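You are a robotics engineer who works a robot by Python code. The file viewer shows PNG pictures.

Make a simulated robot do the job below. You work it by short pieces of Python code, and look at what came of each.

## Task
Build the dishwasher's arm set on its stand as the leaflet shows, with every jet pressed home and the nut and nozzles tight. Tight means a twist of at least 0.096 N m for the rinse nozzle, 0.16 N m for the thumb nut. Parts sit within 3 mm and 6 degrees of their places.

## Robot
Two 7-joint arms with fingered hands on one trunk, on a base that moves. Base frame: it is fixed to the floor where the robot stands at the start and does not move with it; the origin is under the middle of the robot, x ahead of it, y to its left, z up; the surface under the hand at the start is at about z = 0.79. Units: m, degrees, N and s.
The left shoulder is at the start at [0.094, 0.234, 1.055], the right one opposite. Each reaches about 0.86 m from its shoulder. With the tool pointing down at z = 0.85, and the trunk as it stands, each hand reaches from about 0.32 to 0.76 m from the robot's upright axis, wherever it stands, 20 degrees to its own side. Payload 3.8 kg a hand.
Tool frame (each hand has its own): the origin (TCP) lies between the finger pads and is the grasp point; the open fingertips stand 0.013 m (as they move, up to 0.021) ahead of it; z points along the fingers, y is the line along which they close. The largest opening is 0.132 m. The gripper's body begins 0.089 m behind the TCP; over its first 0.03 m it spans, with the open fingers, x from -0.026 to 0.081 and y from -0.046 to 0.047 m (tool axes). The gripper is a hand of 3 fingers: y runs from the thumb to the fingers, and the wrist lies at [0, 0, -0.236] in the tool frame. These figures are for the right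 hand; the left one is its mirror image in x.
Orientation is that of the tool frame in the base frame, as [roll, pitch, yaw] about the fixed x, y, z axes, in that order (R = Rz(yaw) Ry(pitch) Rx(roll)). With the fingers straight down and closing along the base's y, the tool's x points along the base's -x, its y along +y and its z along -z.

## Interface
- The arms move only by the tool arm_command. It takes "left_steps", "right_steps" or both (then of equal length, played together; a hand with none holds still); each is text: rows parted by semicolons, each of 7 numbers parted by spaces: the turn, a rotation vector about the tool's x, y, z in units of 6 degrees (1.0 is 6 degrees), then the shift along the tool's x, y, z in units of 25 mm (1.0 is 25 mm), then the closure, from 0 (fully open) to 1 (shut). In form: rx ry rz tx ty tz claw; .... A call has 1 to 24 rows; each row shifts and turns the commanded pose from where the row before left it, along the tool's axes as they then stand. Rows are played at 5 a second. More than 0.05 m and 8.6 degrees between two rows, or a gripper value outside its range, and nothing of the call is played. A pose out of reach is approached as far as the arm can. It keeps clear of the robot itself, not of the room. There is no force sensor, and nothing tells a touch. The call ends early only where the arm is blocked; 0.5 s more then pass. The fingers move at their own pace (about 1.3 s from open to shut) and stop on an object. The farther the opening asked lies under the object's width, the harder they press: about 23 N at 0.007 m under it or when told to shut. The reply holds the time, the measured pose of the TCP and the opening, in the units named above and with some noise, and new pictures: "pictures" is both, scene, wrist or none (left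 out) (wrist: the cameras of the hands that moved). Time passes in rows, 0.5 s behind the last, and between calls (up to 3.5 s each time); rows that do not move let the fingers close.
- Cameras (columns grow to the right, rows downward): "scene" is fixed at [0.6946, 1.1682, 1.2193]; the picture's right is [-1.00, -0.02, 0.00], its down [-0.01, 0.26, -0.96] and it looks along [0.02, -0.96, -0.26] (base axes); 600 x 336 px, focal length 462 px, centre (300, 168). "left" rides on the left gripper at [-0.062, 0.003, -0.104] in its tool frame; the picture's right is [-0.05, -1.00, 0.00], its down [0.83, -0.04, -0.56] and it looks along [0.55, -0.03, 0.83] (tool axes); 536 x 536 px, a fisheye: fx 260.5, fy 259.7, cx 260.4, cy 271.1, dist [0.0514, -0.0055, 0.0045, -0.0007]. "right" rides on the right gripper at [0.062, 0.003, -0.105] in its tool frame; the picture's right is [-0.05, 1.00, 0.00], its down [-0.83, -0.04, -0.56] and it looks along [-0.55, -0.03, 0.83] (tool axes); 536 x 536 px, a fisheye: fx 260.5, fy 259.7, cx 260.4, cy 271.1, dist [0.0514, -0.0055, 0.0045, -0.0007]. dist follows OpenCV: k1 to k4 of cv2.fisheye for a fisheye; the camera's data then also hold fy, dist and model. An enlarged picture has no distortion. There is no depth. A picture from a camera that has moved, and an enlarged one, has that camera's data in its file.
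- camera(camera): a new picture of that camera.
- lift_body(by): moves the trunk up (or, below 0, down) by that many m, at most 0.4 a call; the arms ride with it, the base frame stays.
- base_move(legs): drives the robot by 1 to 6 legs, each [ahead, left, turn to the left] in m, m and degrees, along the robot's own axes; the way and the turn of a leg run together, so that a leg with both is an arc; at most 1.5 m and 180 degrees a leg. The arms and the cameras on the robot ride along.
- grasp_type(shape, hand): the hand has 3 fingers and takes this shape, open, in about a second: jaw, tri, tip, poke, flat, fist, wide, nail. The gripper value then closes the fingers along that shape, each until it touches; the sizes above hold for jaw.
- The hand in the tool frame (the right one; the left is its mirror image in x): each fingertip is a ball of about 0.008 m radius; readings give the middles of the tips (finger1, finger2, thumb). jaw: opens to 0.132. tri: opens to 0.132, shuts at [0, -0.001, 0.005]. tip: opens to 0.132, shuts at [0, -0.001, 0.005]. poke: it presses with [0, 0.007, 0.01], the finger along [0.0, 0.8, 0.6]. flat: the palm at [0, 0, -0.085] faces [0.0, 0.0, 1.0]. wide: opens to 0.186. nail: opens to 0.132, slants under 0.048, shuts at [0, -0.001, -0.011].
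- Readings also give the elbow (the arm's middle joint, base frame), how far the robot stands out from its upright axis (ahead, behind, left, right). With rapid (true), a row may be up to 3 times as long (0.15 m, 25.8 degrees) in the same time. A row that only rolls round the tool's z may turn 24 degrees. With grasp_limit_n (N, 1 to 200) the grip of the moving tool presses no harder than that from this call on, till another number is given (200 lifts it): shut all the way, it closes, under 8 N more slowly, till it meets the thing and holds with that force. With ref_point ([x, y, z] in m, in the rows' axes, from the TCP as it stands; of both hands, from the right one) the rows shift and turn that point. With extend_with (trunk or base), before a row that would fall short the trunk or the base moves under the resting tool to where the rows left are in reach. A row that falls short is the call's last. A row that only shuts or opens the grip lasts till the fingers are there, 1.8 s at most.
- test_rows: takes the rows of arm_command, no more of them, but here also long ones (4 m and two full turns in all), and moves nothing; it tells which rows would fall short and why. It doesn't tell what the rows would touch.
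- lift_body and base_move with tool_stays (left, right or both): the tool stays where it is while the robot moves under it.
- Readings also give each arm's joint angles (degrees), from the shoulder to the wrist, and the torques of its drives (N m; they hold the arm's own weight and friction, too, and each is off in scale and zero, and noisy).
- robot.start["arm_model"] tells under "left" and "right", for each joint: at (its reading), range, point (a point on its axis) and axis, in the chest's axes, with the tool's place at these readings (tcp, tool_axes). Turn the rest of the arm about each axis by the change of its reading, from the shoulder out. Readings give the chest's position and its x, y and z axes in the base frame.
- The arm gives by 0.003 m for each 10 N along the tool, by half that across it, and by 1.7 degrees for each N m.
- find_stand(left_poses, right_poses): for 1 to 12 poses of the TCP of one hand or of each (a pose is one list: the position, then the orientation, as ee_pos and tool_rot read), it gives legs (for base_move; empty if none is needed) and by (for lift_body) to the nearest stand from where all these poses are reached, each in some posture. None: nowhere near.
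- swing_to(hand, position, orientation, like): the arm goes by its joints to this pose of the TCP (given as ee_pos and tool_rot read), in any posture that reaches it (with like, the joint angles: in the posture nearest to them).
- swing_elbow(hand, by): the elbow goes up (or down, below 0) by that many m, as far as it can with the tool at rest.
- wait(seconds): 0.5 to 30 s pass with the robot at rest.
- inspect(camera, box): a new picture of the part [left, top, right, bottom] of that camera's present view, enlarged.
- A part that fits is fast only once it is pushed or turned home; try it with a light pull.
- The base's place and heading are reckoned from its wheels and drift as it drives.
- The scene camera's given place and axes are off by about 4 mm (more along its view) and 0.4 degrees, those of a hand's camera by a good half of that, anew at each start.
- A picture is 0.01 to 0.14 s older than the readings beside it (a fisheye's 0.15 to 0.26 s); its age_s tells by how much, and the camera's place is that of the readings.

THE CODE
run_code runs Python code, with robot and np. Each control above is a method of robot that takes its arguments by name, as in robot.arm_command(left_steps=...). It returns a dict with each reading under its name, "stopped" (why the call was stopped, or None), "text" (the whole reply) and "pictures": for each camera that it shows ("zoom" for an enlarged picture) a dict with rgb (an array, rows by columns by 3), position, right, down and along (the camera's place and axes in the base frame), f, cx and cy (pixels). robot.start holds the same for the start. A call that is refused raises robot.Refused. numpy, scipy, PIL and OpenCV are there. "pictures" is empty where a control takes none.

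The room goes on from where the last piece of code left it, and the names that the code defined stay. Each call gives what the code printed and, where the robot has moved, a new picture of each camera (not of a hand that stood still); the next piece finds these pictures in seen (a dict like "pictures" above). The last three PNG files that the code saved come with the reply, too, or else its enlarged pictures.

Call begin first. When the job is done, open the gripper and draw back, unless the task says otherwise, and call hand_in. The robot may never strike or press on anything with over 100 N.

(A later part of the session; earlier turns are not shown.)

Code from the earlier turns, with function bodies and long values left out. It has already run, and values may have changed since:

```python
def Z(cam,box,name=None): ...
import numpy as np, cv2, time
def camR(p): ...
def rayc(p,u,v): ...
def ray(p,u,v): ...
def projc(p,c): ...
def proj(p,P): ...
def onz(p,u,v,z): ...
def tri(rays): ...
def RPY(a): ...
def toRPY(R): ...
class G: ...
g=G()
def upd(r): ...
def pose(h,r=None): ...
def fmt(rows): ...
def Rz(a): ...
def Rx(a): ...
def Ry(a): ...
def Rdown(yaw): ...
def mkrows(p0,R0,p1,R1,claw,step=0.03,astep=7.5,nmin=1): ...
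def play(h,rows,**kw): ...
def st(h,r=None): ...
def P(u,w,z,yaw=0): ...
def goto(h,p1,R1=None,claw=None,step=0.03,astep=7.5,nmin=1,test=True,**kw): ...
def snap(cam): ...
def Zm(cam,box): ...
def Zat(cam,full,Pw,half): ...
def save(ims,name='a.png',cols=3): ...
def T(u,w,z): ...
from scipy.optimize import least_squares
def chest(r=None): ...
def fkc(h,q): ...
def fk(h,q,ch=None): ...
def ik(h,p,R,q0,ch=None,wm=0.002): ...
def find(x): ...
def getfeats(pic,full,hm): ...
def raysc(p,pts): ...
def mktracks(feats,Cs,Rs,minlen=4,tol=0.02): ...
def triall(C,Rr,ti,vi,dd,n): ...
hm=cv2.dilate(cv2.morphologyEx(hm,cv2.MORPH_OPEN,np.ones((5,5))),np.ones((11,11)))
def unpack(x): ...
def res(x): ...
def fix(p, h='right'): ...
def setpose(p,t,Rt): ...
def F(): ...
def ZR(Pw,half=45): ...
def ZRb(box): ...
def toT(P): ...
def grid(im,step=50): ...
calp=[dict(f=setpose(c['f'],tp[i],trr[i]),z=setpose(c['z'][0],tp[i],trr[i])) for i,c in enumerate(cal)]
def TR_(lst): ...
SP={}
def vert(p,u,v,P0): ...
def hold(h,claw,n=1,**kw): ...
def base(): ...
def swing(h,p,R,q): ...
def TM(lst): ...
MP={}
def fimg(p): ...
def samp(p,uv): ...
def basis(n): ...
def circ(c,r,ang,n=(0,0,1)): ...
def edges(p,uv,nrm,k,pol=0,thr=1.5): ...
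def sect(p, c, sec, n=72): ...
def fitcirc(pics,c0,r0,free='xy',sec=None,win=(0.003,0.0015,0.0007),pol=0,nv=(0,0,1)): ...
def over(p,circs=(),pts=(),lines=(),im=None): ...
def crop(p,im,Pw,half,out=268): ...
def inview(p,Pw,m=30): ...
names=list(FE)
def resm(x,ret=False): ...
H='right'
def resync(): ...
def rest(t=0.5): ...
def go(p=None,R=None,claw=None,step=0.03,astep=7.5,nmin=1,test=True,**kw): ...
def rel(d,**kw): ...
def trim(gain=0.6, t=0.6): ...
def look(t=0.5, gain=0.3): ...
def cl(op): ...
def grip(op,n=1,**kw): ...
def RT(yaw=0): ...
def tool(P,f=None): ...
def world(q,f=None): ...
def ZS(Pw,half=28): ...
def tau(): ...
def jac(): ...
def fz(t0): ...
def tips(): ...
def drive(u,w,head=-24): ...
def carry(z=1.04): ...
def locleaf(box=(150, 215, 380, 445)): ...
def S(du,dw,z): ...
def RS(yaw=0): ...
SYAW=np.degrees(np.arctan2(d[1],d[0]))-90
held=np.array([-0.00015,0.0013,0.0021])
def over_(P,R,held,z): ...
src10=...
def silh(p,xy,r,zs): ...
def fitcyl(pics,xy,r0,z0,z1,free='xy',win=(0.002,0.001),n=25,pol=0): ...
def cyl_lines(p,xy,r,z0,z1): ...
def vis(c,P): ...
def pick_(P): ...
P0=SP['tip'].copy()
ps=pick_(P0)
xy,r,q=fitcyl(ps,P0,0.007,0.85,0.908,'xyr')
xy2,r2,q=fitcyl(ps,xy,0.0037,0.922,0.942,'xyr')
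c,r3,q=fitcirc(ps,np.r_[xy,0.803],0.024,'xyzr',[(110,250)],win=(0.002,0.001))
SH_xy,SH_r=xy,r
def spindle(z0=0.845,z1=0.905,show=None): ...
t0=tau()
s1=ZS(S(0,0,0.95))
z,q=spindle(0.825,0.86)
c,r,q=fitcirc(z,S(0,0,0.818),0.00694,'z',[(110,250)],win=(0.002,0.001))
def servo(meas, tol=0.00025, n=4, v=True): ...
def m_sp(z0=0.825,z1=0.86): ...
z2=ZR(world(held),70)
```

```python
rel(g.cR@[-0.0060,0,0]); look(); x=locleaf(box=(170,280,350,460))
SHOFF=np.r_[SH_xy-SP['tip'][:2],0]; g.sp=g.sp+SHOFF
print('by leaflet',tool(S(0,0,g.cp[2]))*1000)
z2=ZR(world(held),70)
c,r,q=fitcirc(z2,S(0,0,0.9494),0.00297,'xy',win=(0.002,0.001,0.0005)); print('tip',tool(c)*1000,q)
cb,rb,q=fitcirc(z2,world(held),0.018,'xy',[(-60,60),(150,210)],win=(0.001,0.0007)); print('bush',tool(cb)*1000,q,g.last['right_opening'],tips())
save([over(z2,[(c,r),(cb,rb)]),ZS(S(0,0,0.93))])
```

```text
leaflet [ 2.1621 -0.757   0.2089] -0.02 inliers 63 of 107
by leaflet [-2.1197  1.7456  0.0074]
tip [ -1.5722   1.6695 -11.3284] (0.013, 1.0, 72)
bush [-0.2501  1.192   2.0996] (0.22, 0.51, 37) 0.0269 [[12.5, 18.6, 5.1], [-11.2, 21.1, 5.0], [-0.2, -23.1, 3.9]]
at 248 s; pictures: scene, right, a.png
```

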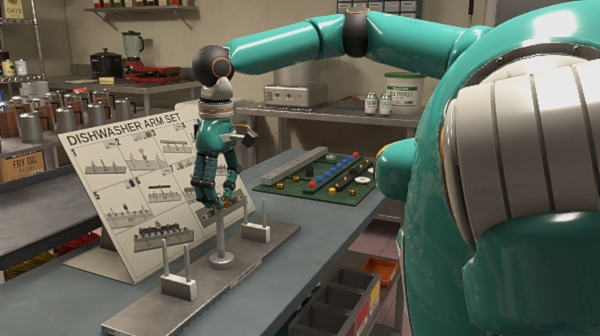

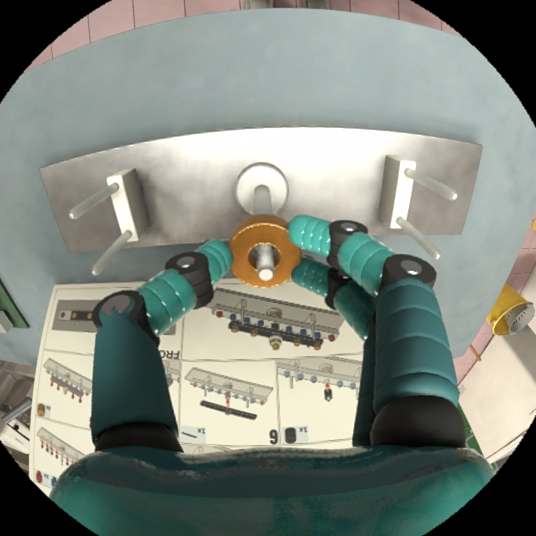

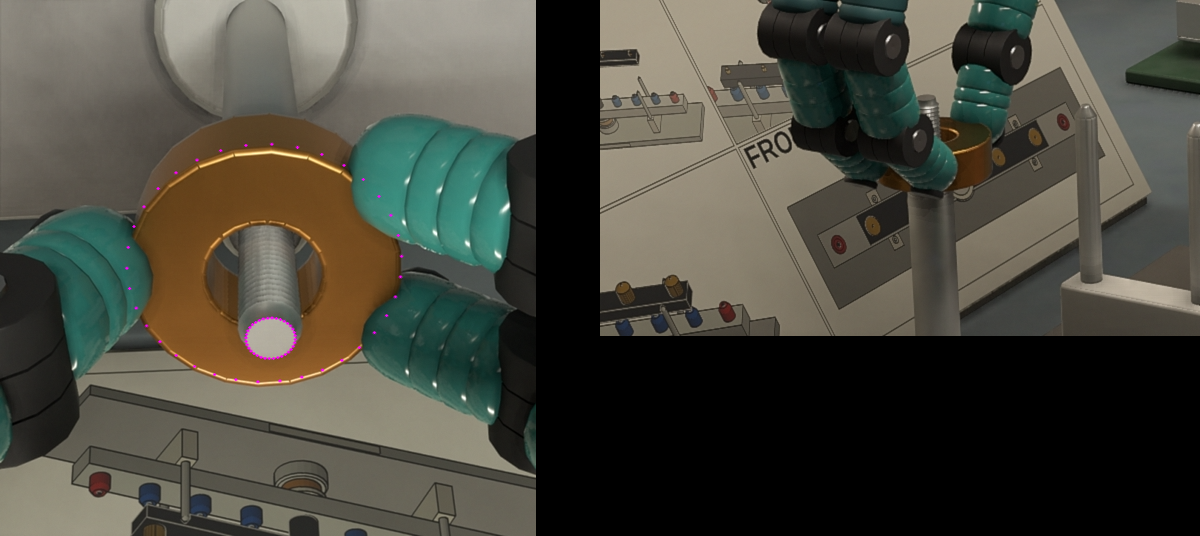

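```python
src11=r'''
ZTIP=0.9494
def servo(meas,tol=0.0003,n=4,v=True,lim=0.003):
    for i in range(n):
        look(0.5,0.15); d=meas()
        if v: print('  off',np.round(g.cR.T@np.r_[d[:2],0]*1000,2)[:2],end='')
        if np.linalg.norm(d[:2])>lim: raise RuntimeError('correction too large')
        if np.linalg.norm(d[:2])<tol: break
        rel([d[0],d[1],0])
    if v: print()
    return d
def tipfit():
    g.z=ZR(S(0,0,ZTIP),45); c,r,q=fitcirc(g.z,S(0,0,ZTIP),0.00297,'xy',win=(0.0015,0.0008,0.0005))
    if q[1]<0.8: raise RuntimeError('poor tip fit %s'%(q,))
    g.sp[:2]=c[:2]; return c
def down(z1,step=0.002,fmax=6,v=True,t0=None):
    if t0 is None: t0=tau()
    while g.cp[2]>z1+1e-5:
        rel([0,0,-min(step,g.cp[2]-z1)]); F_=fz(t0)
        if v: print('%.4f:%.1f'%(g.cp[2],F_),end=' ')
        if F_>fmax: print('CONTACT'); return False
    if v: print()
    return True
'''
exec(src11); open('/workdir/lib11.py','w').write(src11)
held=np.array([-0.0005,0.0012,0.0021])
servo(lambda:(tipfit()-world(held))[:2])
ok=down(0.920)
look(); z2=ZR(world(held),90); save([z2,ZS(S(0,0,0.93))])
```

```text
off [-1.09  0.37]  off [ 0.34 -0.27]  off [-0.11  0.28]  off [-0.21  0.22]
0.9360:-0.0 0.9340:0.0 0.9320:0.5 0.9300:0.4 0.9280:0.4 0.9260:-0.0 0.9240:0.4 0.9220:0.2 0.9200:0.4
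at 257 s; pictures: scene, right, a.png
```

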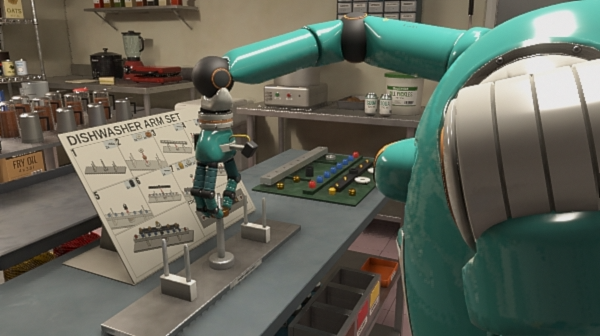

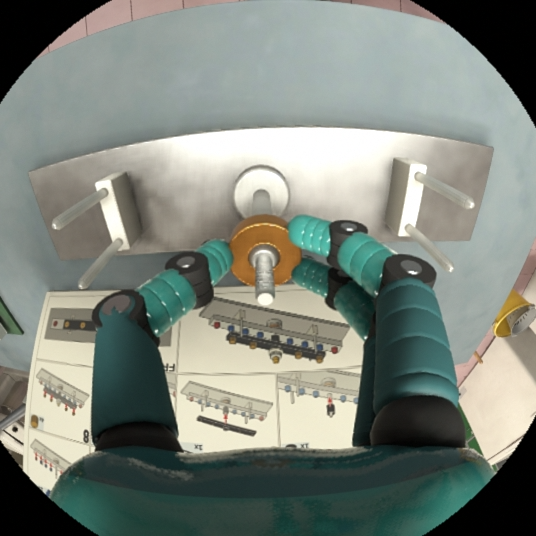

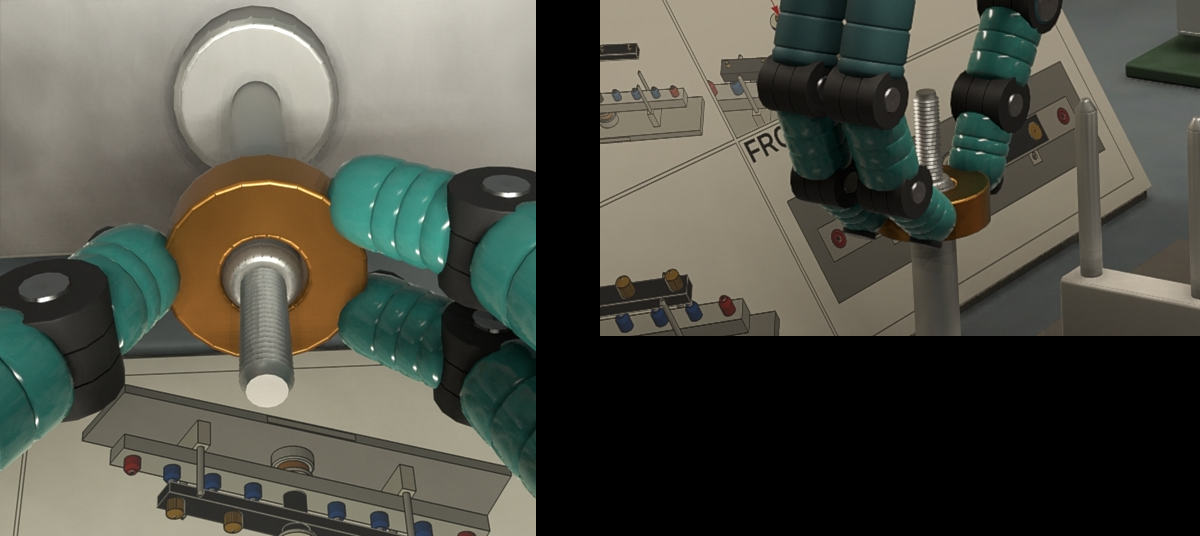

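```python
ok=down(0.876,step=0.004) and down(0.869,step=0.0015,fmax=4)
s1=ZS(S(0,0,0.90),45)
if ok:
    grip(0.034); rest(); grip(0.05); rest()
    f=look(); z2=ZR(S(0,0,0.84),90)
    save([z2,s1,ZS(S(0,0,0.85))])
else: save([s1])
```

```text
0.9159:0.8 0.9119:1.2 0.9079:-0.1 0.9039:1.4 0.8999:0.2 0.8959:0.6 0.8919:0.1 0.8879:0.5 0.8839:-0.1 0.8799:0.8 0.8760:0.8 
0.8745:0.9 0.8730:0.1 0.8715:0.6 0.8700:0.2 0.8690:0.2
at 269 s; pictures: scene, right, a.png
```

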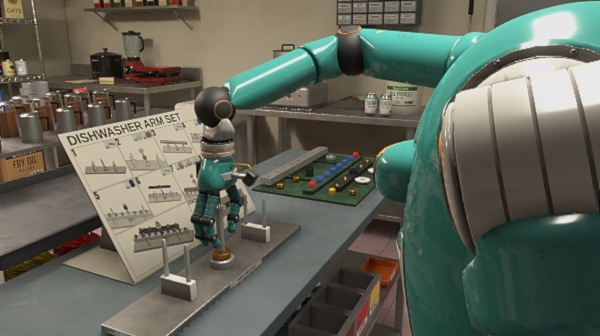

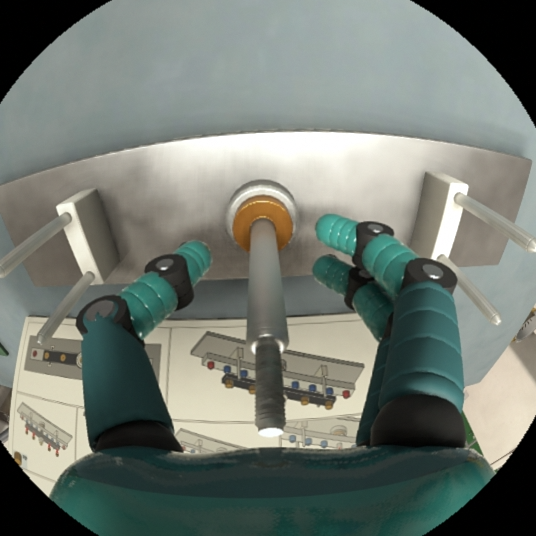

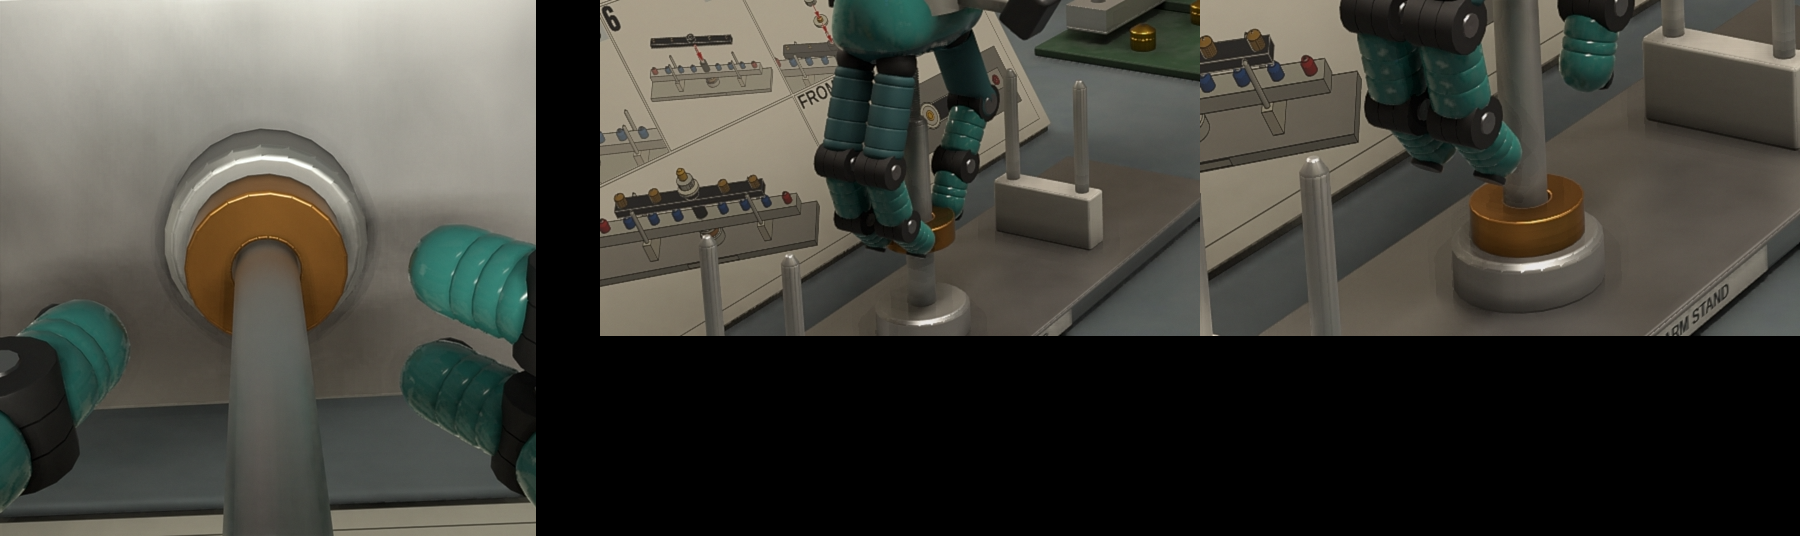

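```python
cen=T(0.66,0.0,0)
for k in MP:
    if k in names and k!='wh1': 
        q=MP[k].copy(); q[:2]=cen[:2]+(q[:2]-cen[:2])/1.005; q[2]+=0.002; MP[k]=q
MP['wh1']=2*MP['wh2']-MP['wh3']
g.moff=np.zeros(3)
def tomat(w=0.18,u=0.12):
    carry(); drive(u,w)
def tostand(w=0.82,u=0.12):
    carry(); drive(u,w); look(0); x=locleaf(); g.sp=g.sp+SHOFF; return x
go([g.cp[0],g.cp[1],0.98],step=0.015)
tomat(0.22)
k='washB'; R=RT(0); P_=MP[k]+g.moff
go(over_(P_,R,np.array([0,0.001,0]),0.92),R,claw=cl(0.054)); go([g.cp[0],g.cp[1],0.845]); print(trim()); look()
z=ZR(P_,70); c,r,q=fitcirc(z,P_,0.0221,'xy',win=(0.004,0.002,0.0007)); print(toT(c-P_)*1000,q)
c2,r2,q=fitcirc(z,c,0.0221,'xyr'); print(r2,q); c3,r3,q=fitcirc(z,c,0.0073,'xyr'); print(r3,q)
save([over(z,[(c2,r2),(c3,r3)]),ZS(P_+[0,0,.02])])
```

```text
(array([-2.2781,  1.2234,  0.6717]), array([-0.0127,  0.1516, -0.0989]))
[-0.0965  2.4967  0.    ] (0.068, 0.97, 72)
0.022086946115332847 (0.06, 0.97, 72)
0.007542739801853334 (0.022, 1.0, 72)
at 285 s; pictures: scene, right, left, a.png
```

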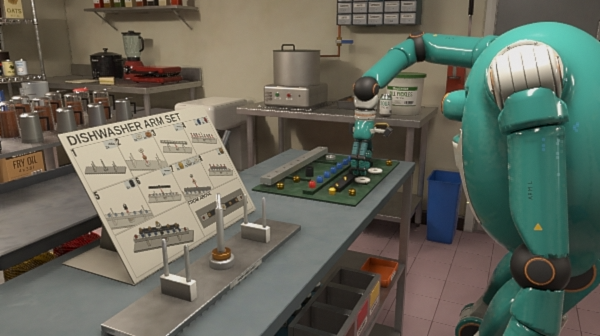

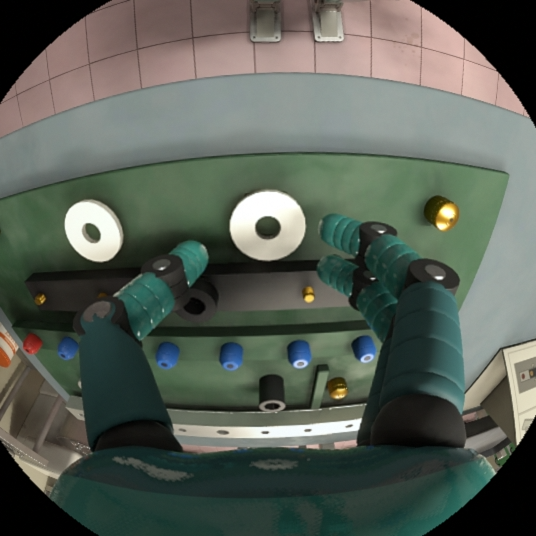

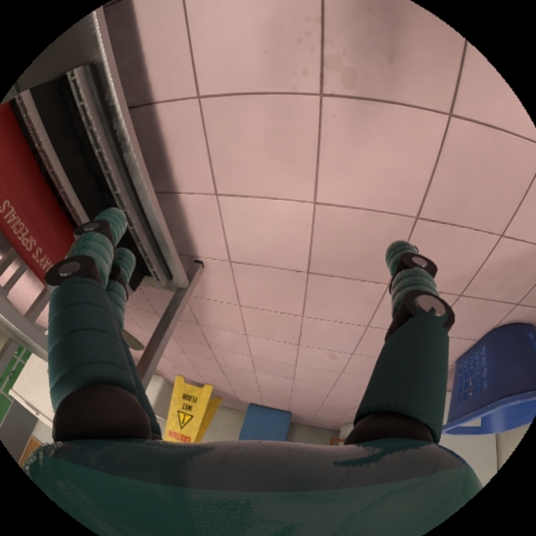

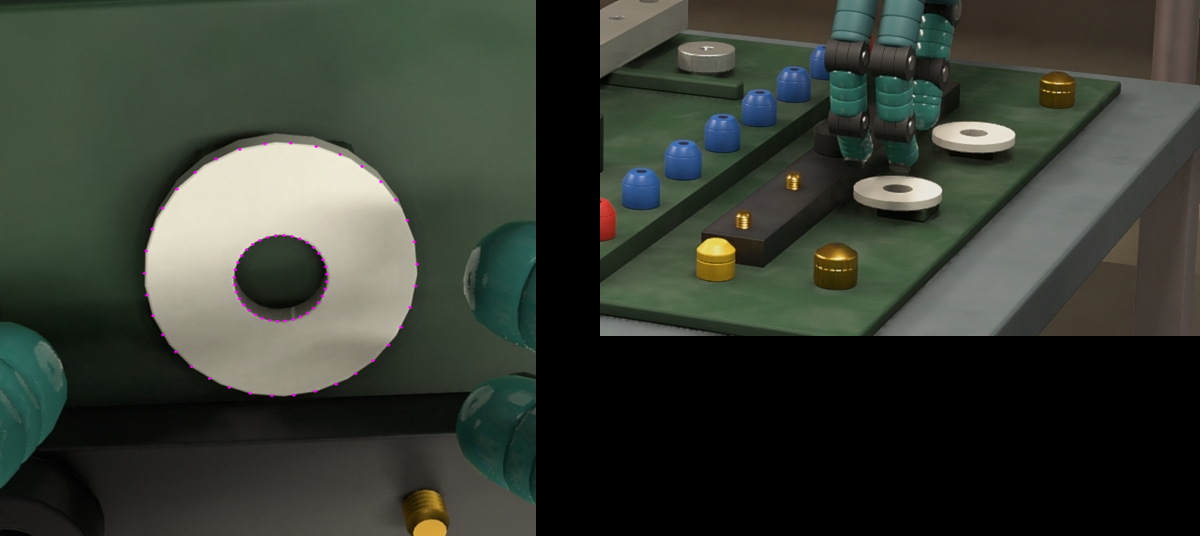

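```python
src12=r'''
def centre_on(k,r0,sec,ty,tol=0.0004,free='xy',half=70,lim=0.004):
    def m():
        P_=MP[k]+g.moff; g.z=ZR(P_,half); c,r,q=fitcirc(g.z,P_,r0,free,sec,win=(0.002,0.001,0.0006))
        if q[1]<0.7: raise RuntimeError('poor fit %s'%(q,))
        g.moff[:2]=(c-MP[k])[:2]; g.c=c
        return (c-world([0,ty,tool(c)[2]]))[:2]
    return servo(m,tol=tol,lim=lim)
'''
exec(src12); open('/workdir/lib12.py','w').write(src12)
g.moff=c-MP[k]
go(over_(c,g.cR,np.array([0,0.001,0]),0.827),step=0.006); centre_on(k,0.02205,None,0.001,half=80)
ok=down(0.8145,step=0.003,fmax=3); centre_on(k,0.02205,[(-60,60),(130,230)],0.001,half=80)
c,r,q=fitcirc(g.z,g.c,0.02205,'xyz',[(-60,60),(130,230)],win=(0.001,0.0005)); print(tool(c)*1000,q)
cb,r,q=fitcirc(g.z,c-[0,0,0.005],0.02205,'z',[(140,220)],win=(0.0006,0.0005)); print('thick',c[2]-cb[2],q)
save([over(g.z,[(c,r)]),ZS(c+[0,0,.01])])
```

```text
off [ 1.26 -0.45]  off [-0.22  0.23]
0.8241:-0.1 0.8211:0.1 0.8181:-0.1 0.8151:0.7 0.8145:0.6 
  off [-0.45 -0.08]  off [ 0.48 -0.57]  off [-0.03  0.8 ]  off [-0.51 -0.15]
[-0.5944  0.854   3.0467] (0.047, 1.0, 46)
thick 0.004690182131834808 (0.068, 1.0, 17)
at 294 s; pictures: scene, right, a.png
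```

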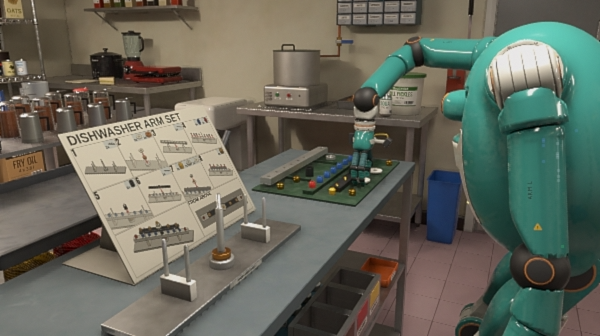

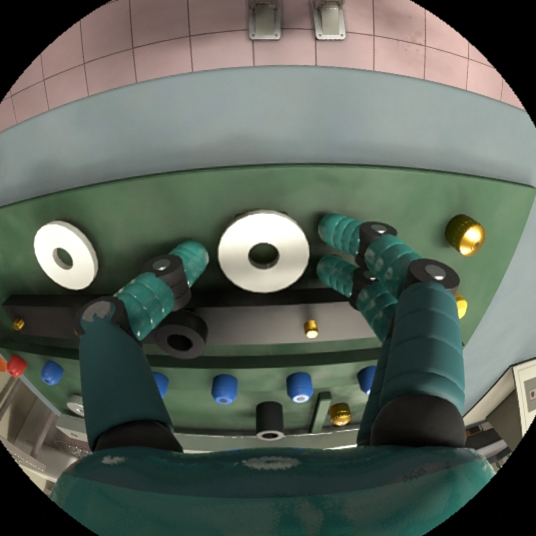

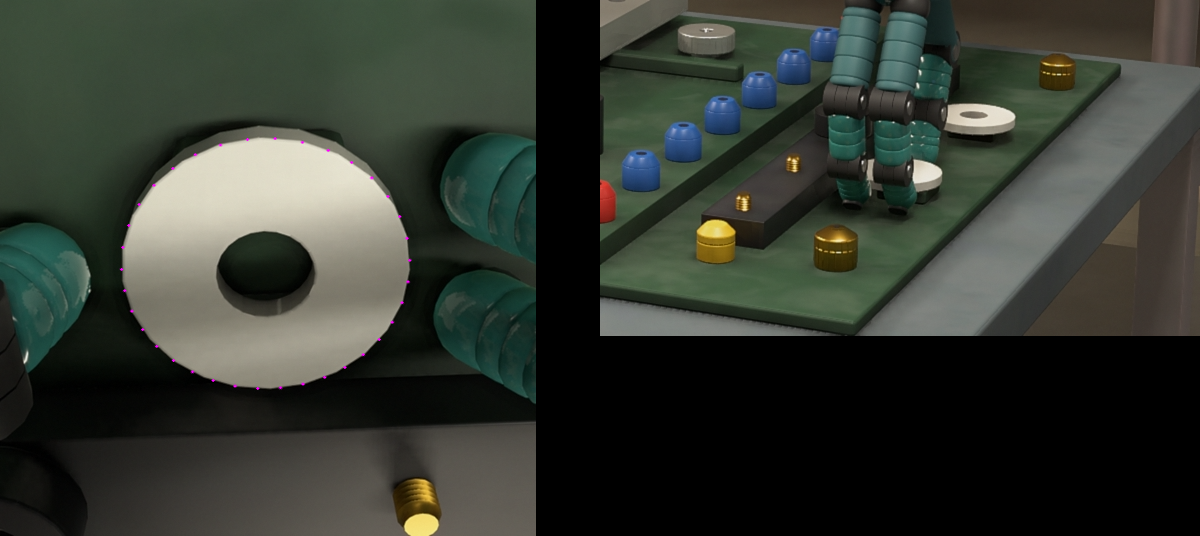

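```python
src13=r'''
def servo(meas,tol=0.0003,n=5,v=True,lim=0.003):
    for i in range(n):
        look(0.5,0.15); d=meas(); e=np.linalg.norm(d[:2])
        if v: print('  off',np.round(g.cR.T@np.r_[d[:2],0]*1000,2)[:2],end='')
        if e>lim: raise RuntimeError('correction too large')
        if e<tol or i==n-1: break
        k=0.85 if e>0.001 else 0.6
        rel([k*d[0],k*d[1],0])
    if v: print()
    return d
def fitring(p,c0,parts,n0=(0,0,1),win=(0.001,0.0005,0.0005),tilt=True):
    # several coaxial circles (radius, height, sectors) with one centre and tilt
    x=np.r_[c0,n0[0],n0[1]].astype(float)
    def nv(x): n=np.array([x[3],x[4],1.]); return n/np.linalg.norm(n)
    for wv in win:
        obs=[]
        for r,h,sec in parts:
            c=x[:3]+h*nv(x); ang=sect(p,c,sec); uv=proj(p,circ(c,r,ang,nv(x))); t=proj(p,circ(c,r,ang+0.01,nv(x)))-uv
            nr=np.c_[t[:,1],-t[:,0]]; nr/=np.linalg.norm(nr,axis=1)[:,None]
            e,ok=edges(p,uv,nr,max(2.5,wv*p['f']/np.linalg.norm(c-p['position']))); obs.append((r,h,raysc(p,e[ok])@camR(p).T))
        def f(y):
            n=nv(y);out=[]
            for r,h,d in obs:
                c=y[:3]+h*n; Q=p['position']+d*(((c-p['position'])@n)/(d@n))[:,None]; out.append((np.linalg.norm(Q-c,axis=1)-r)*1000)
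            out.append((y[3:]-np.array(n0[:2]))*(0.5 if tilt else 1e4)); return np.concatenate(out)
        s=least_squares(f,x,loss='cauchy',f_scale=0.1,x_scale=[1e-3]*3+[.02]*2); x=s.x
    return x[:3],nv(x),(round(float(np.median(np.abs(s.fun))),3),round(float((np.abs(s.fun)<0.25).mean()),2),len(s.fun))
def inhand(q0,parts,half=70,win=(0.001,0.0005,0.0005),tilt=True):
    z=ZR(world(q0),half); n0=-g.full['tR'][:,2]; c,n,q=fitring(z,world(q0),parts,n0/n0[2],win,tilt); nt_=-(n@g.full['tR'])
    print('in hand',np.round(tool(c)*1000,2),'tilt',np.round(np.degrees(nt_[:2]),1),q,'open',g.last['right_opening'])
    g.him=over(z,[(c+h*n,r,n) for r,h,_ in parts]); return tool(c),nt_
WASH=[(0.02205,0,[(-55,55),(150,210)]),(0.00752,0,None)]
'''
exec(src13); open('/workdir/lib13.py','w').write(src13)
rel([0,0,-0.0008]); rest(); look(0); h0,n0=inhand(np.array([-0.0003,0.0009,0.0022]),WASH,80,win=(0.002,0.001,0.0005))
grip(0.0,grasp_limit_n=10); look(0.8); h1,n1=inhand(h0,WASH,80,win=(0.002,0.001,0.0005)); a=g.him; print(tips())
rel([0,0,0.04],step=0.008); look(); held,hn=inhand(h1,WASH,80)
save([a,g.him,ZS(g.cp)])
```

```text
in hand [0.25 0.44 2.01] tilt [-0.3  0.1] (0.027, 1.0, 110) open 0.0537
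in hand [0.39 2.79 1.7 ] tilt [-0.4 -0.5] (0.029, 0.98, 110) open 0.0355
[[12.4, 25.8, 4.8], [-11.8, 26.3, 4.5], [-0.4, -26.2, 4.2]]
in hand [0.67 2.79 1.27] tilt [ 0.5 -0.6] (0.038, 0.99, 110) open 0.0355
at 299 s; pictures: scene, right, a.png
```

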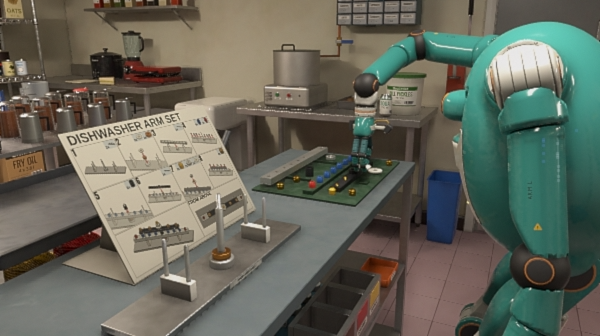

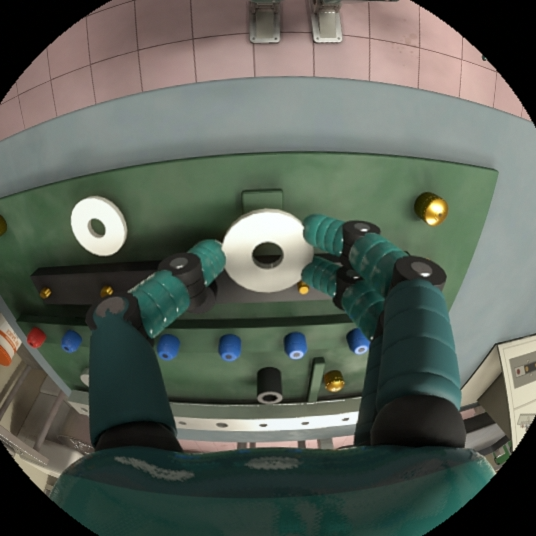

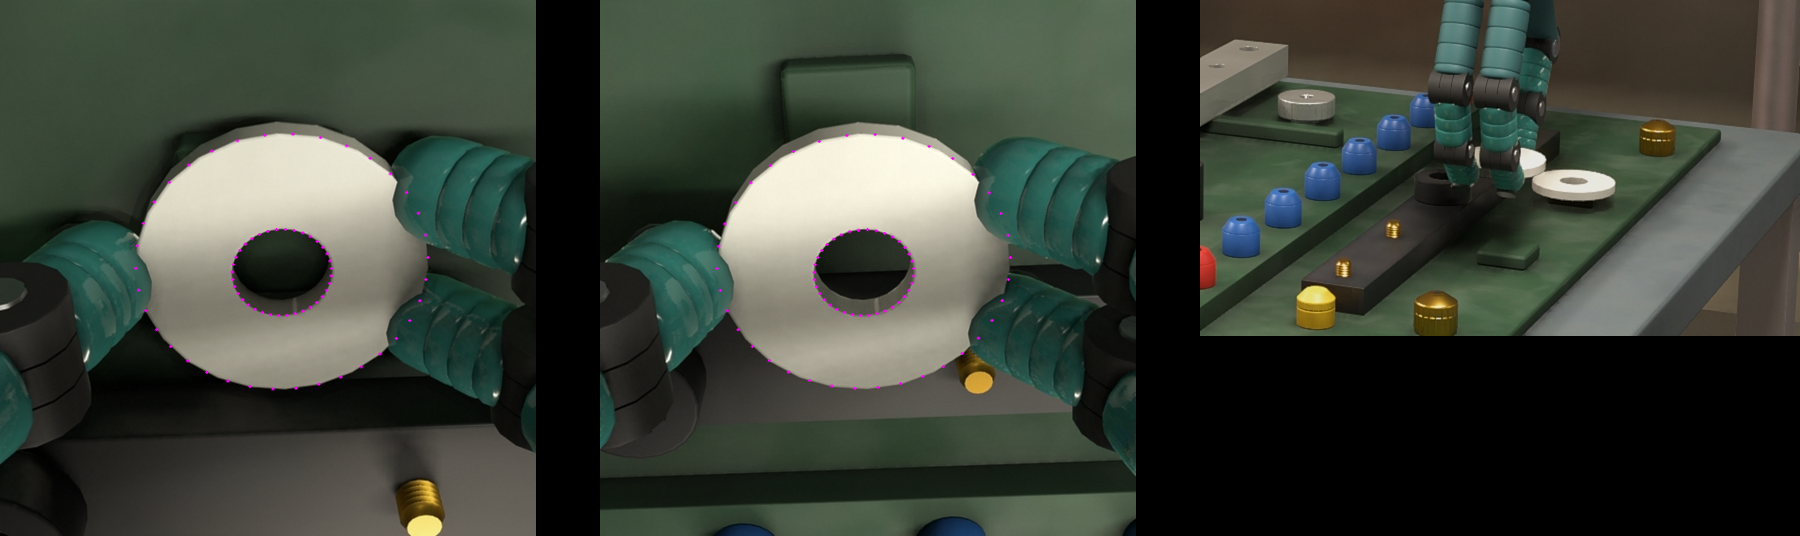

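```python
tostand()
go(over_(g.sp,RS(0),held,0.985),RS(0),step=0.02); print(trim()); look()
held,hn=inhand(held,WASH,80); held[:]=held+ (0.0016-held[2])*np.array([-0.59,0,1])
def m_leaf():
    locleaf(box=(170,280,350,460)); g.sp=g.sp+SHOFF; return (g.sp-world(held))[:2]
servo(m_leaf,tol=0.0006,n=2)
go([g.cp[0],g.cp[1],0.962],step=0.008); servo(m_leaf,tol=0.0006,n=2)
ok=down(0.944,step=0.004,fmax=3)
if ok: servo(lambda:(tipfit()-world(held))[:2])
save([over(g.z,[(S(0,0,ZTIP),.003),(world(held),.0075)]),ZS(S(0,0,0.94))])
```

```text
leaflet [ 3.9337  2.1572 -0.4907] 0.26 inliers 147 of 232
(array([0.1883, 2.0496, 0.5641]), array([-0.0387,  0.1821, -0.2707]))
in hand [0.53 2.76 1.4 ] tilt [ 0.5 -0.6] (0.026, 0.97, 110) open 0.0356
leaflet [4.4825 3.6798 0.8122] 0.24 inliers 88 of 140
  off [0.73 1.62]leaflet [3.8782 3.371  0.472 ] 0.4 inliers 79 of 138
  off [ 0.58 -0.19]
leaflet [3.786  3.4518 0.862 ] 0.34 inliers 74 of 132
  off [0.75 0.11]leaflet [3.43   3.5457 0.6617] 0.36 inliers 83 of 142
  off [0.77 0.24]
0.9576:0.7 0.9536:0.2 0.9496:0.6 0.9456:0.1 0.9440:0.7 
  off [1.39 0.15]  off [0.49 0.56]  off [-0.07 -0.29]
at 321 s; pictures: scene, right, left, a.png
```

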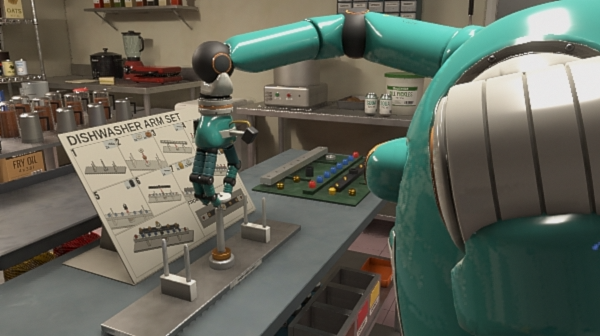

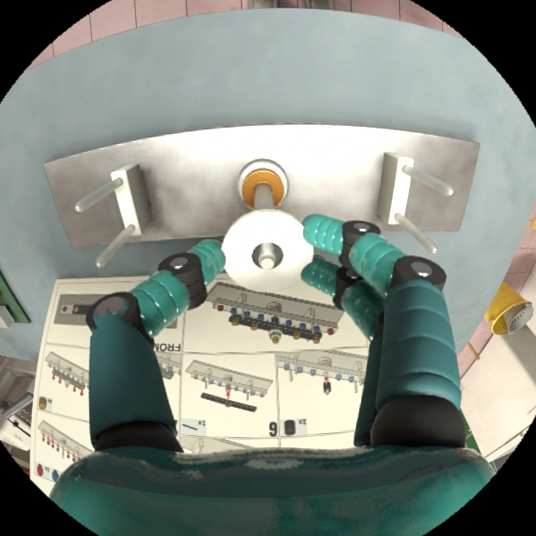

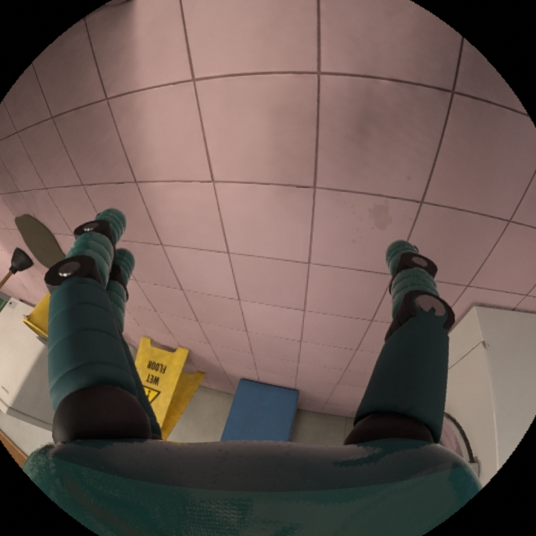

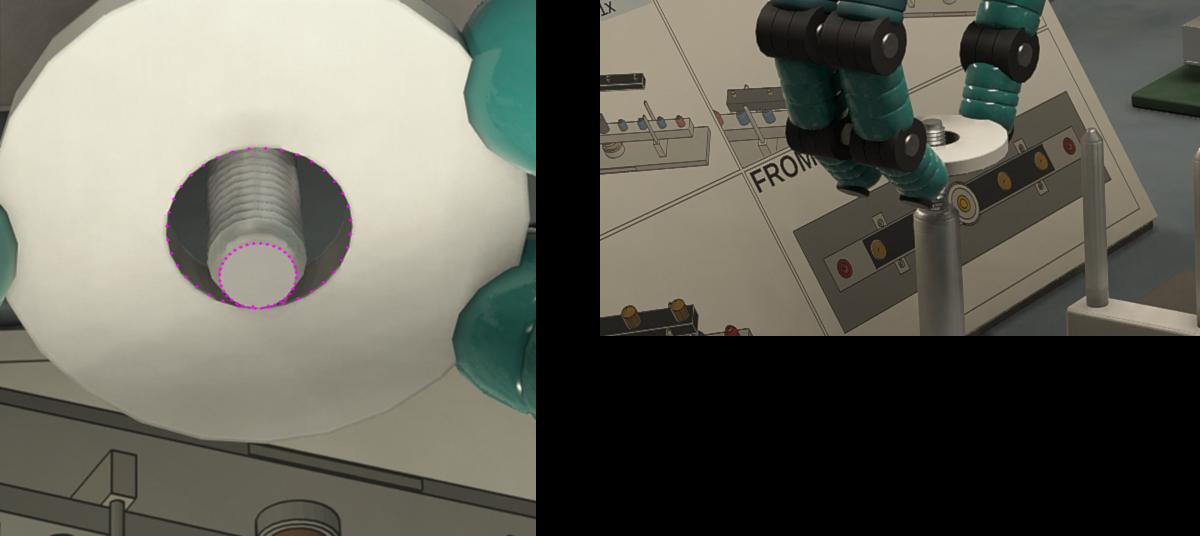

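```python
src14=r'''
ZTIP=0.9492
def leaf(box=(170,280,350,460),v=False):
    import io,contextlib
    with contextlib.redirect_stdout(io.StringIO()) as o: x=locleaf(box)
    n=int(o.getvalue().split('inliers')[1].split()[0])
    if v or n<25: print(o.getvalue().strip())
    if n<15: raise RuntimeError('leaflet not found')
    g.sp=g.sp+SHOFF; g.cp=g.cp-[0,0,x[2]]; g.full=setpose(g.full,g.full['tcp']-[0,0,x[2]],g.full['tR']); return x
def m_leaf():
    leaf(); return (g.sp-world(held))[:2]
def m_tip():
    leaf(); return (tipfit()-world(held))[:2]
def tostand(w=0.82,u=0.12):
    carry(); drive(u,w); look(0); return leaf((150,215,380,445),True)
'''
exec(src14); open('/workdir/lib14.py','w').write(src14)
ok=down(0.930,step=0.005,fmax=3); servo(m_tip)
ok=down(0.916,step=0.0015,fmax=3)
look(); inhand(held,[(0.02205,0,[(-70,-30),(30,70),(140,220)])],80,tilt=False)
if ok: ok=down(0.876,step=0.004,fmax=3) and down(0.869,step=0.002,fmax=3)
s1=ZS(S(0,0,0.87),32)
if ok:
    grip(0.042); rest(); grip(0.056); rest()
    f=look(); z2=ZR(S(0,0,0.84),90)
    save([z2,s1,ZS(S(0,0,0.85))])
else: save([g.him,s1])
```

```text
0.9391:0.1 0.9341:-0.3 0.9300:1.2 
  off [-0.75 -0.53]  off [-0.37 -0.51]  off [0.16 0.37]  off [0.14 0.4 ]  off [0.14 0.37]
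0.9280:0.4 0.9265:0.8 0.9250:0.5 0.9235:0.8 0.9220:0.7 0.9205:0.4 0.9190:0.4 0.9175:0.5 0.9160:-0.2 0.9160:0.1 
in hand [0.33 2.41 1.57] tilt [-0.  0.] (0.058, 0.92, 36) open 0.0357
0.9123:-0.1 0.9083:0.2 0.9043:0.7 0.9003:0.8 0.8963:0.5 0.8923:0.5 0.8883:0.7 0.8843:0.2 0.8803:0.9 0.8763:0.5 0.8760:0.1 
0.8740:0.7 0.8720:0.5 0.8700:0.9 0.8690:0.8
at 343 s; pictures: scene, right, a.png
```

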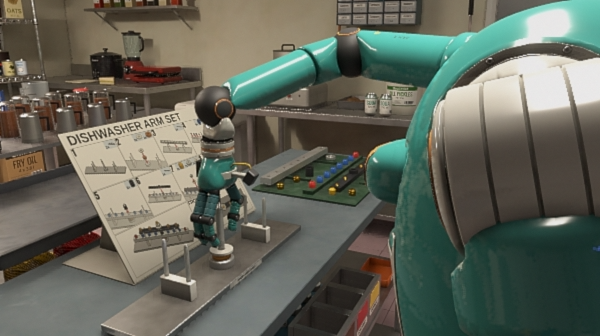

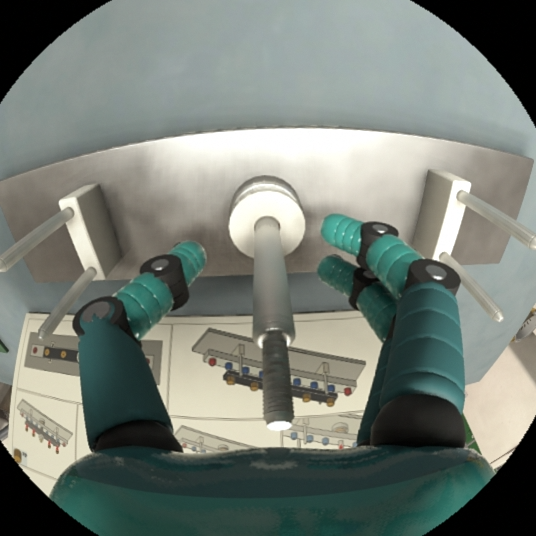

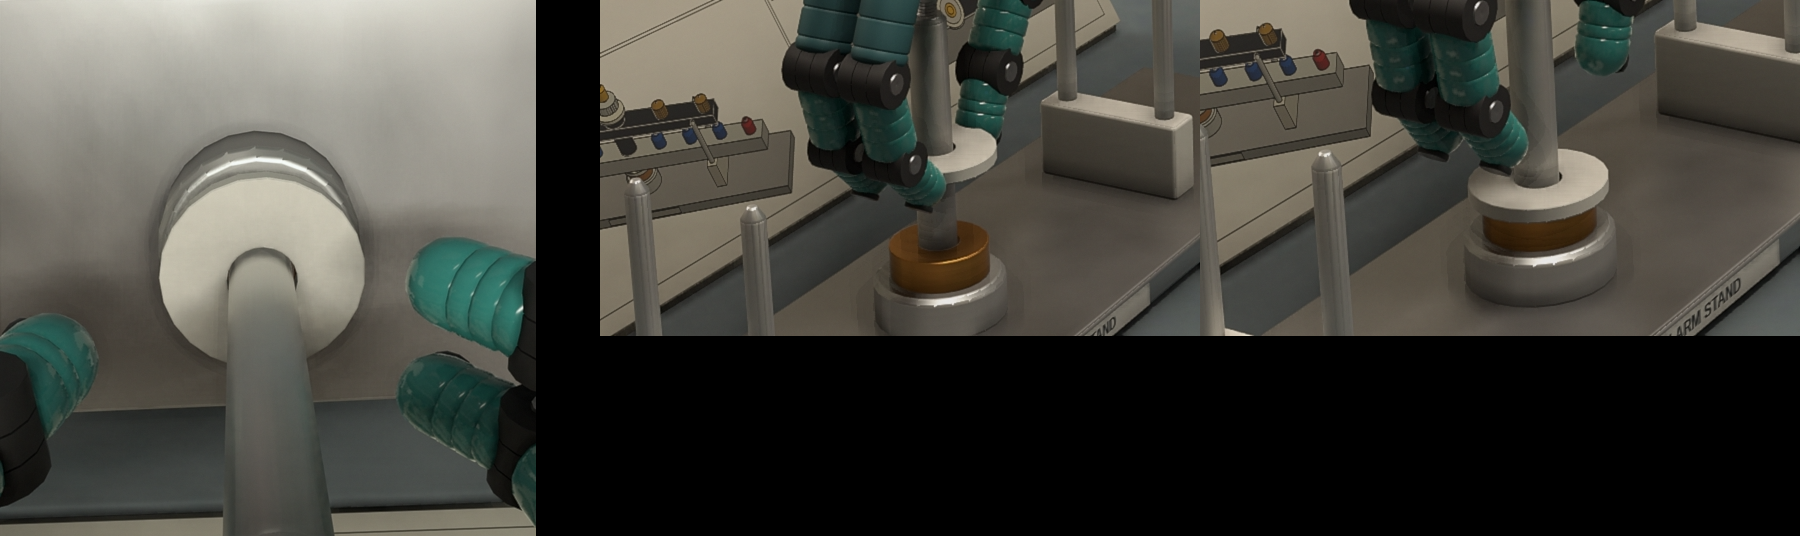

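```python
go([g.cp[0],g.cp[1],0.98],step=0.015)
tomat(0.18,0.16)
k='warm'; R=RT(-90.5); P_=MP[k]+g.moff
go(over_(P_,R,np.array([0,0.0,0]),0.96),R,claw=cl(0.048)); go([g.cp[0],g.cp[1],0.875]); print(trim()); f=look(); st(H)
ims=[];cs={}
for kk,r0 in (('warm',.0073),('wh4',.0048),('wh3',.0048),('wh2',.0048),('wh1',.0048),('wh5',.0048),('wh6',.0048)):
    P_=MP[kk]+g.moff
    z=ZR(P_,45); c,r,q=fitcirc(z,P_,r0,'xy',win=(0.005,0.002,0.0007)); c,r,q=fitcirc(z,c,r0,'xyr',win=(0.0007,0.0005)); cs[kk]=c; print(kk,toT(c),toT(c-P_)*1000,round(r*2000,2),q); ims.append(crop(z,over(z,[(c,r)]),c,150))
    if kk=='warm': g.moff=c-MP[kk]
save(ims,cols=4)
```

```text
(array([ 1.4448, -0.2171, -1.3018]), array([-0.0628, -0.0948, -0.0969]))
right [0.735, -0.318, 0.8748] [179.9, 0.0, 65.4] open 0.0484 q [102.0, 32.5, -92.8, 37.6, 106.3, -78.6, 24.5] tau [19.53, 5.29, 4.07, -1.65, 0.05, -0.08, 0.0]
warm [0.8006 0.0072 0.8287] [ 0.1062 -1.2225  0.    ] 14.29 (0.161, 0.71, 14)
numpy/_core/fromnumeric.py:3860: RuntimeWarning: Mean of empty slice.
  return _methods._mean(a, axis=axis, dtype=dtype,
numpy/_core/_methods.py:144: RuntimeWarning: invalid value encountered in scalar divide
  ret = ret.dtype.type(ret / rcount)
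<string>:46: RuntimeWarning: Mean of empty slice.
wh4 [-12.7533 -10.2366   0.8287] [-13553.3647 -10193.7213      0.    ] 33924.54 (nan, nan, 0)
wh3 [ -7.2883 -26.7554   0.8286] [ -8087.9912 -26662.4711      0.    ] 55729.22 (nan, nan, 0)
wh2 [ 0.8051 -0.1374  0.8287] [6.0823 5.5142 0.    ] 9.79 (0.124, 0.8, 61)
wh1 [-20.4135 -31.4722   0.8288] [-21211.9259 -31279.3105      0.    ] 75591.5 (nan, nan, 0)
wh5 [-6.9972 -9.437   0.8286] [-7798.3215 -9494.2993     0.    ] 24579.19 (nan, nan, 0)
wh6 [-5.1803 -6.4367  0.8286] [-5981.917  -6544.1334     0.    ] 17738.58 (nan, nan, 0)
at 361 s; pictures: scene, right, left, a.png
```

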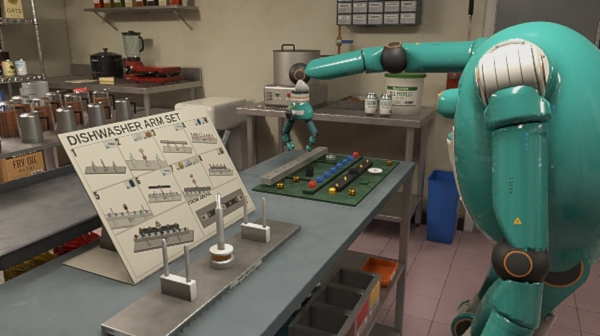

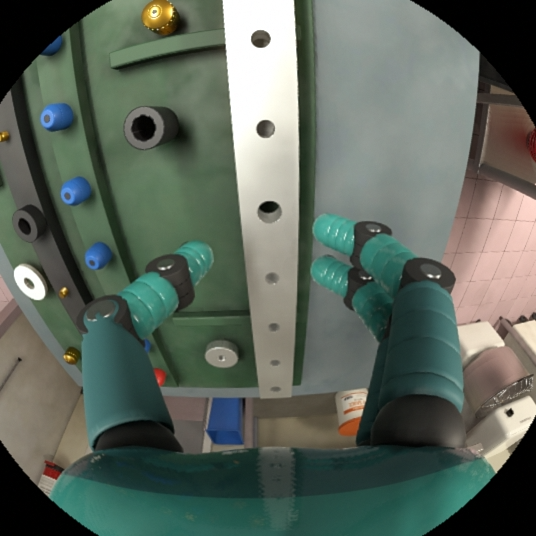

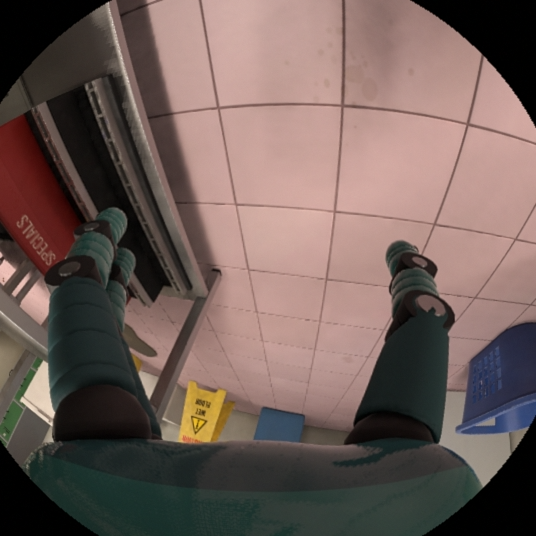

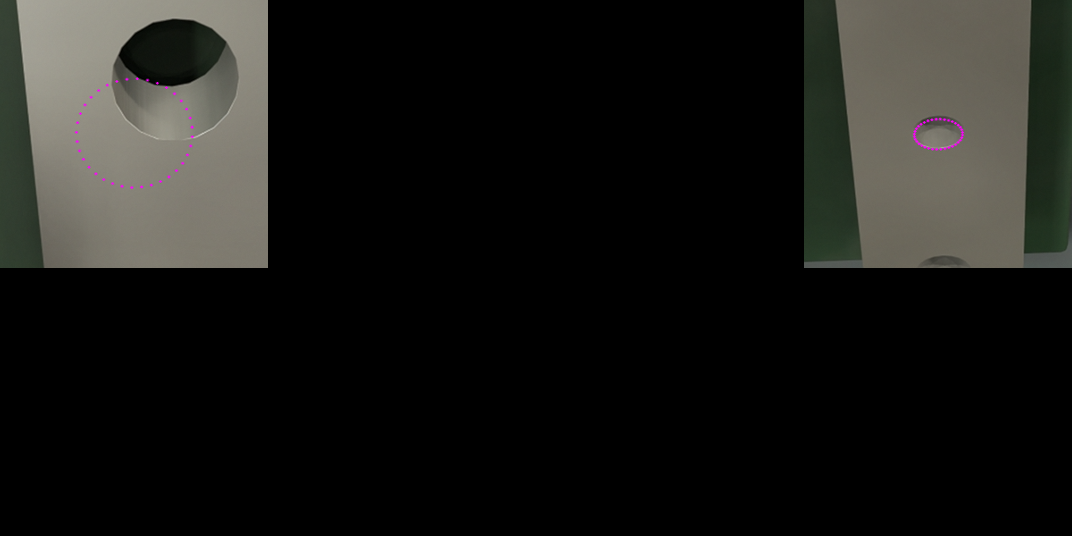

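```python
src15=r'''
def findcirc(p,c0,r,rng=0.012,sec=None,step=0.0005,pol=0):
    a=np.arange(-rng,rng+1e-9,step); D=np.stack(np.meshgrid(a,a,[0.]),-1).reshape(-1,3)
    ang=sect(p,c0,sec,32); dr=0.0005
    A=samp(p,proj(p,circ(c0,r+dr,ang)[None]+D[:,None])); B=samp(p,proj(p,circ(c0,r-dr,ang)[None]+D[:,None]))
    m=np.linalg.norm(A-B,axis=-1)
    if pol: m=m*(pol*(A-B).sum(-1)>0)
    sc=np.sqrt(np.minimum(m,40)).mean(1); return c0+D[sc.argmax()]
def fitline(p,a,b,nrm,win=(0.002,0.001,0.0005),n=40,pol=0):
    # a horizontal edge from a to b; gives its two ends after shifting them along nrm
    a=np.array(a,float);b=np.array(b,float);nrm=np.array(nrm,float)
    for wv in win:
        L=np.linspace(a,b,n); uv=proj(p,L); t=proj(p,L+(b-a)*1e-3)-uv; nr=np.c_[t[:,1],-t[:,0]]; nr/=np.linalg.norm(nr,axis=1)[:,None]; nr*=np.sign(((proj(p,L+nrm*1e-3)-uv)*nr).sum(1))[:,None]
        e,ok=edges(p,uv,nr,max(2.5,wv*p['f']/np.linalg.norm(L.mean(0)-p['position'])),pol)
        d=raysc(p,e[ok])@camR(p).T; Q=p['position']+d*((a[2]-p['position'][2])/d[:,2])[:,None]
        s_=(Q-a)@(b-a)/((b-a)@(b-a)); o=(Q-a)@nrm
        s=least_squares(lambda x:(o-x[0]*(1-s_)-x[1]*s_)*1000,[0,0],loss='cauchy',f_scale=0.15,x_scale=1e-3); a=a+nrm*s.x[0]; b=b+nrm*s.x[1]
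    return a,b,(round(float(np.median(np.abs(s.fun))),3),round(float((np.abs(s.fun)<0.25).mean()),2),len(s.fun))
'''
exec(src15); open('/workdir/lib15.py','w').write(src15)
g.moff=T(0.006,0.0045,0); ims=[]
for kk,r0 in (('warm',.0075),('wh4',.0049),('wh3',.0049),('wh5',.0049),('wh6',.0049)):
    P_=MP[kk]+g.moff
    z=ZR(P_,45); c=findcirc(z,P_,r0,0.005); c,r,q=fitcirc(z,c,r0,'xyr',win=(0.001,0.0005)); cs[kk]=c; print(kk,toT(c),toT(c-P_)*1000,round(r*2000,2),q); ims.append(crop(z,over(z,[(c,r)]),c,200))
    if kk=='warm': g.moff=c-MP[kk]
d=cs['wh6']-cs['wh3']; print(np.linalg.norm(d),np.degrees(np.arctan2(d[1],d[0]))-90); d/=np.linalg.norm(d); nn=np.array([d[1],-d[0],0])
z=ZRb([140,110,390,360]); ls=[]
for sg in (1,-1):
    a,b,q=fitline(z,cs['warm']+sg*nn*0.017+d*0.05,cs['warm']+sg*nn*0.017-d*0.13,sg*nn,win=(0.003,0.001,0.0005),pol=-1); print((a-cs['warm'])@nn,(b-cs['warm'])@nn,q); ls.append((a,b))
ims.append(cv2.resize(over(z,lines=ls),(268,268),interpolation=cv2.INTER_AREA)); save(ims,cols=6)
```

```text
warm [0.8059 0.0138 0.8287] [-0.4935  3.0759  0.    ] 15.1 (0.039, 0.99, 72)
wh4 [ 0.8057 -0.0365  0.8287] [ 0.3623 -0.1825  0.    ] 10.6 (0.036, 0.94, 72)
wh3 [ 0.8054 -0.0868  0.8286] [ 0.3801 -0.3749  0.    ] 10.65 (0.022, 1.0, 64)
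wh5 [0.8062 0.064  0.8286] [-0.2145  0.0708  0.    ] 10.36 (0.018, 1.0, 72)
wh6 [0.8064 0.1142 0.8286] [-0.4273  0.2056  0.    ] 10.38 (0.02, 1.0, 72)
0.20094047606431018 -24.30159035489504
0.01819797330108339 0.0184173772393999 (0.013, 1.0, 40)
-0.018103412920642752 -0.01812619838832632 (0.017, 1.0, 40)
at 361 s; pictures: a.png
```

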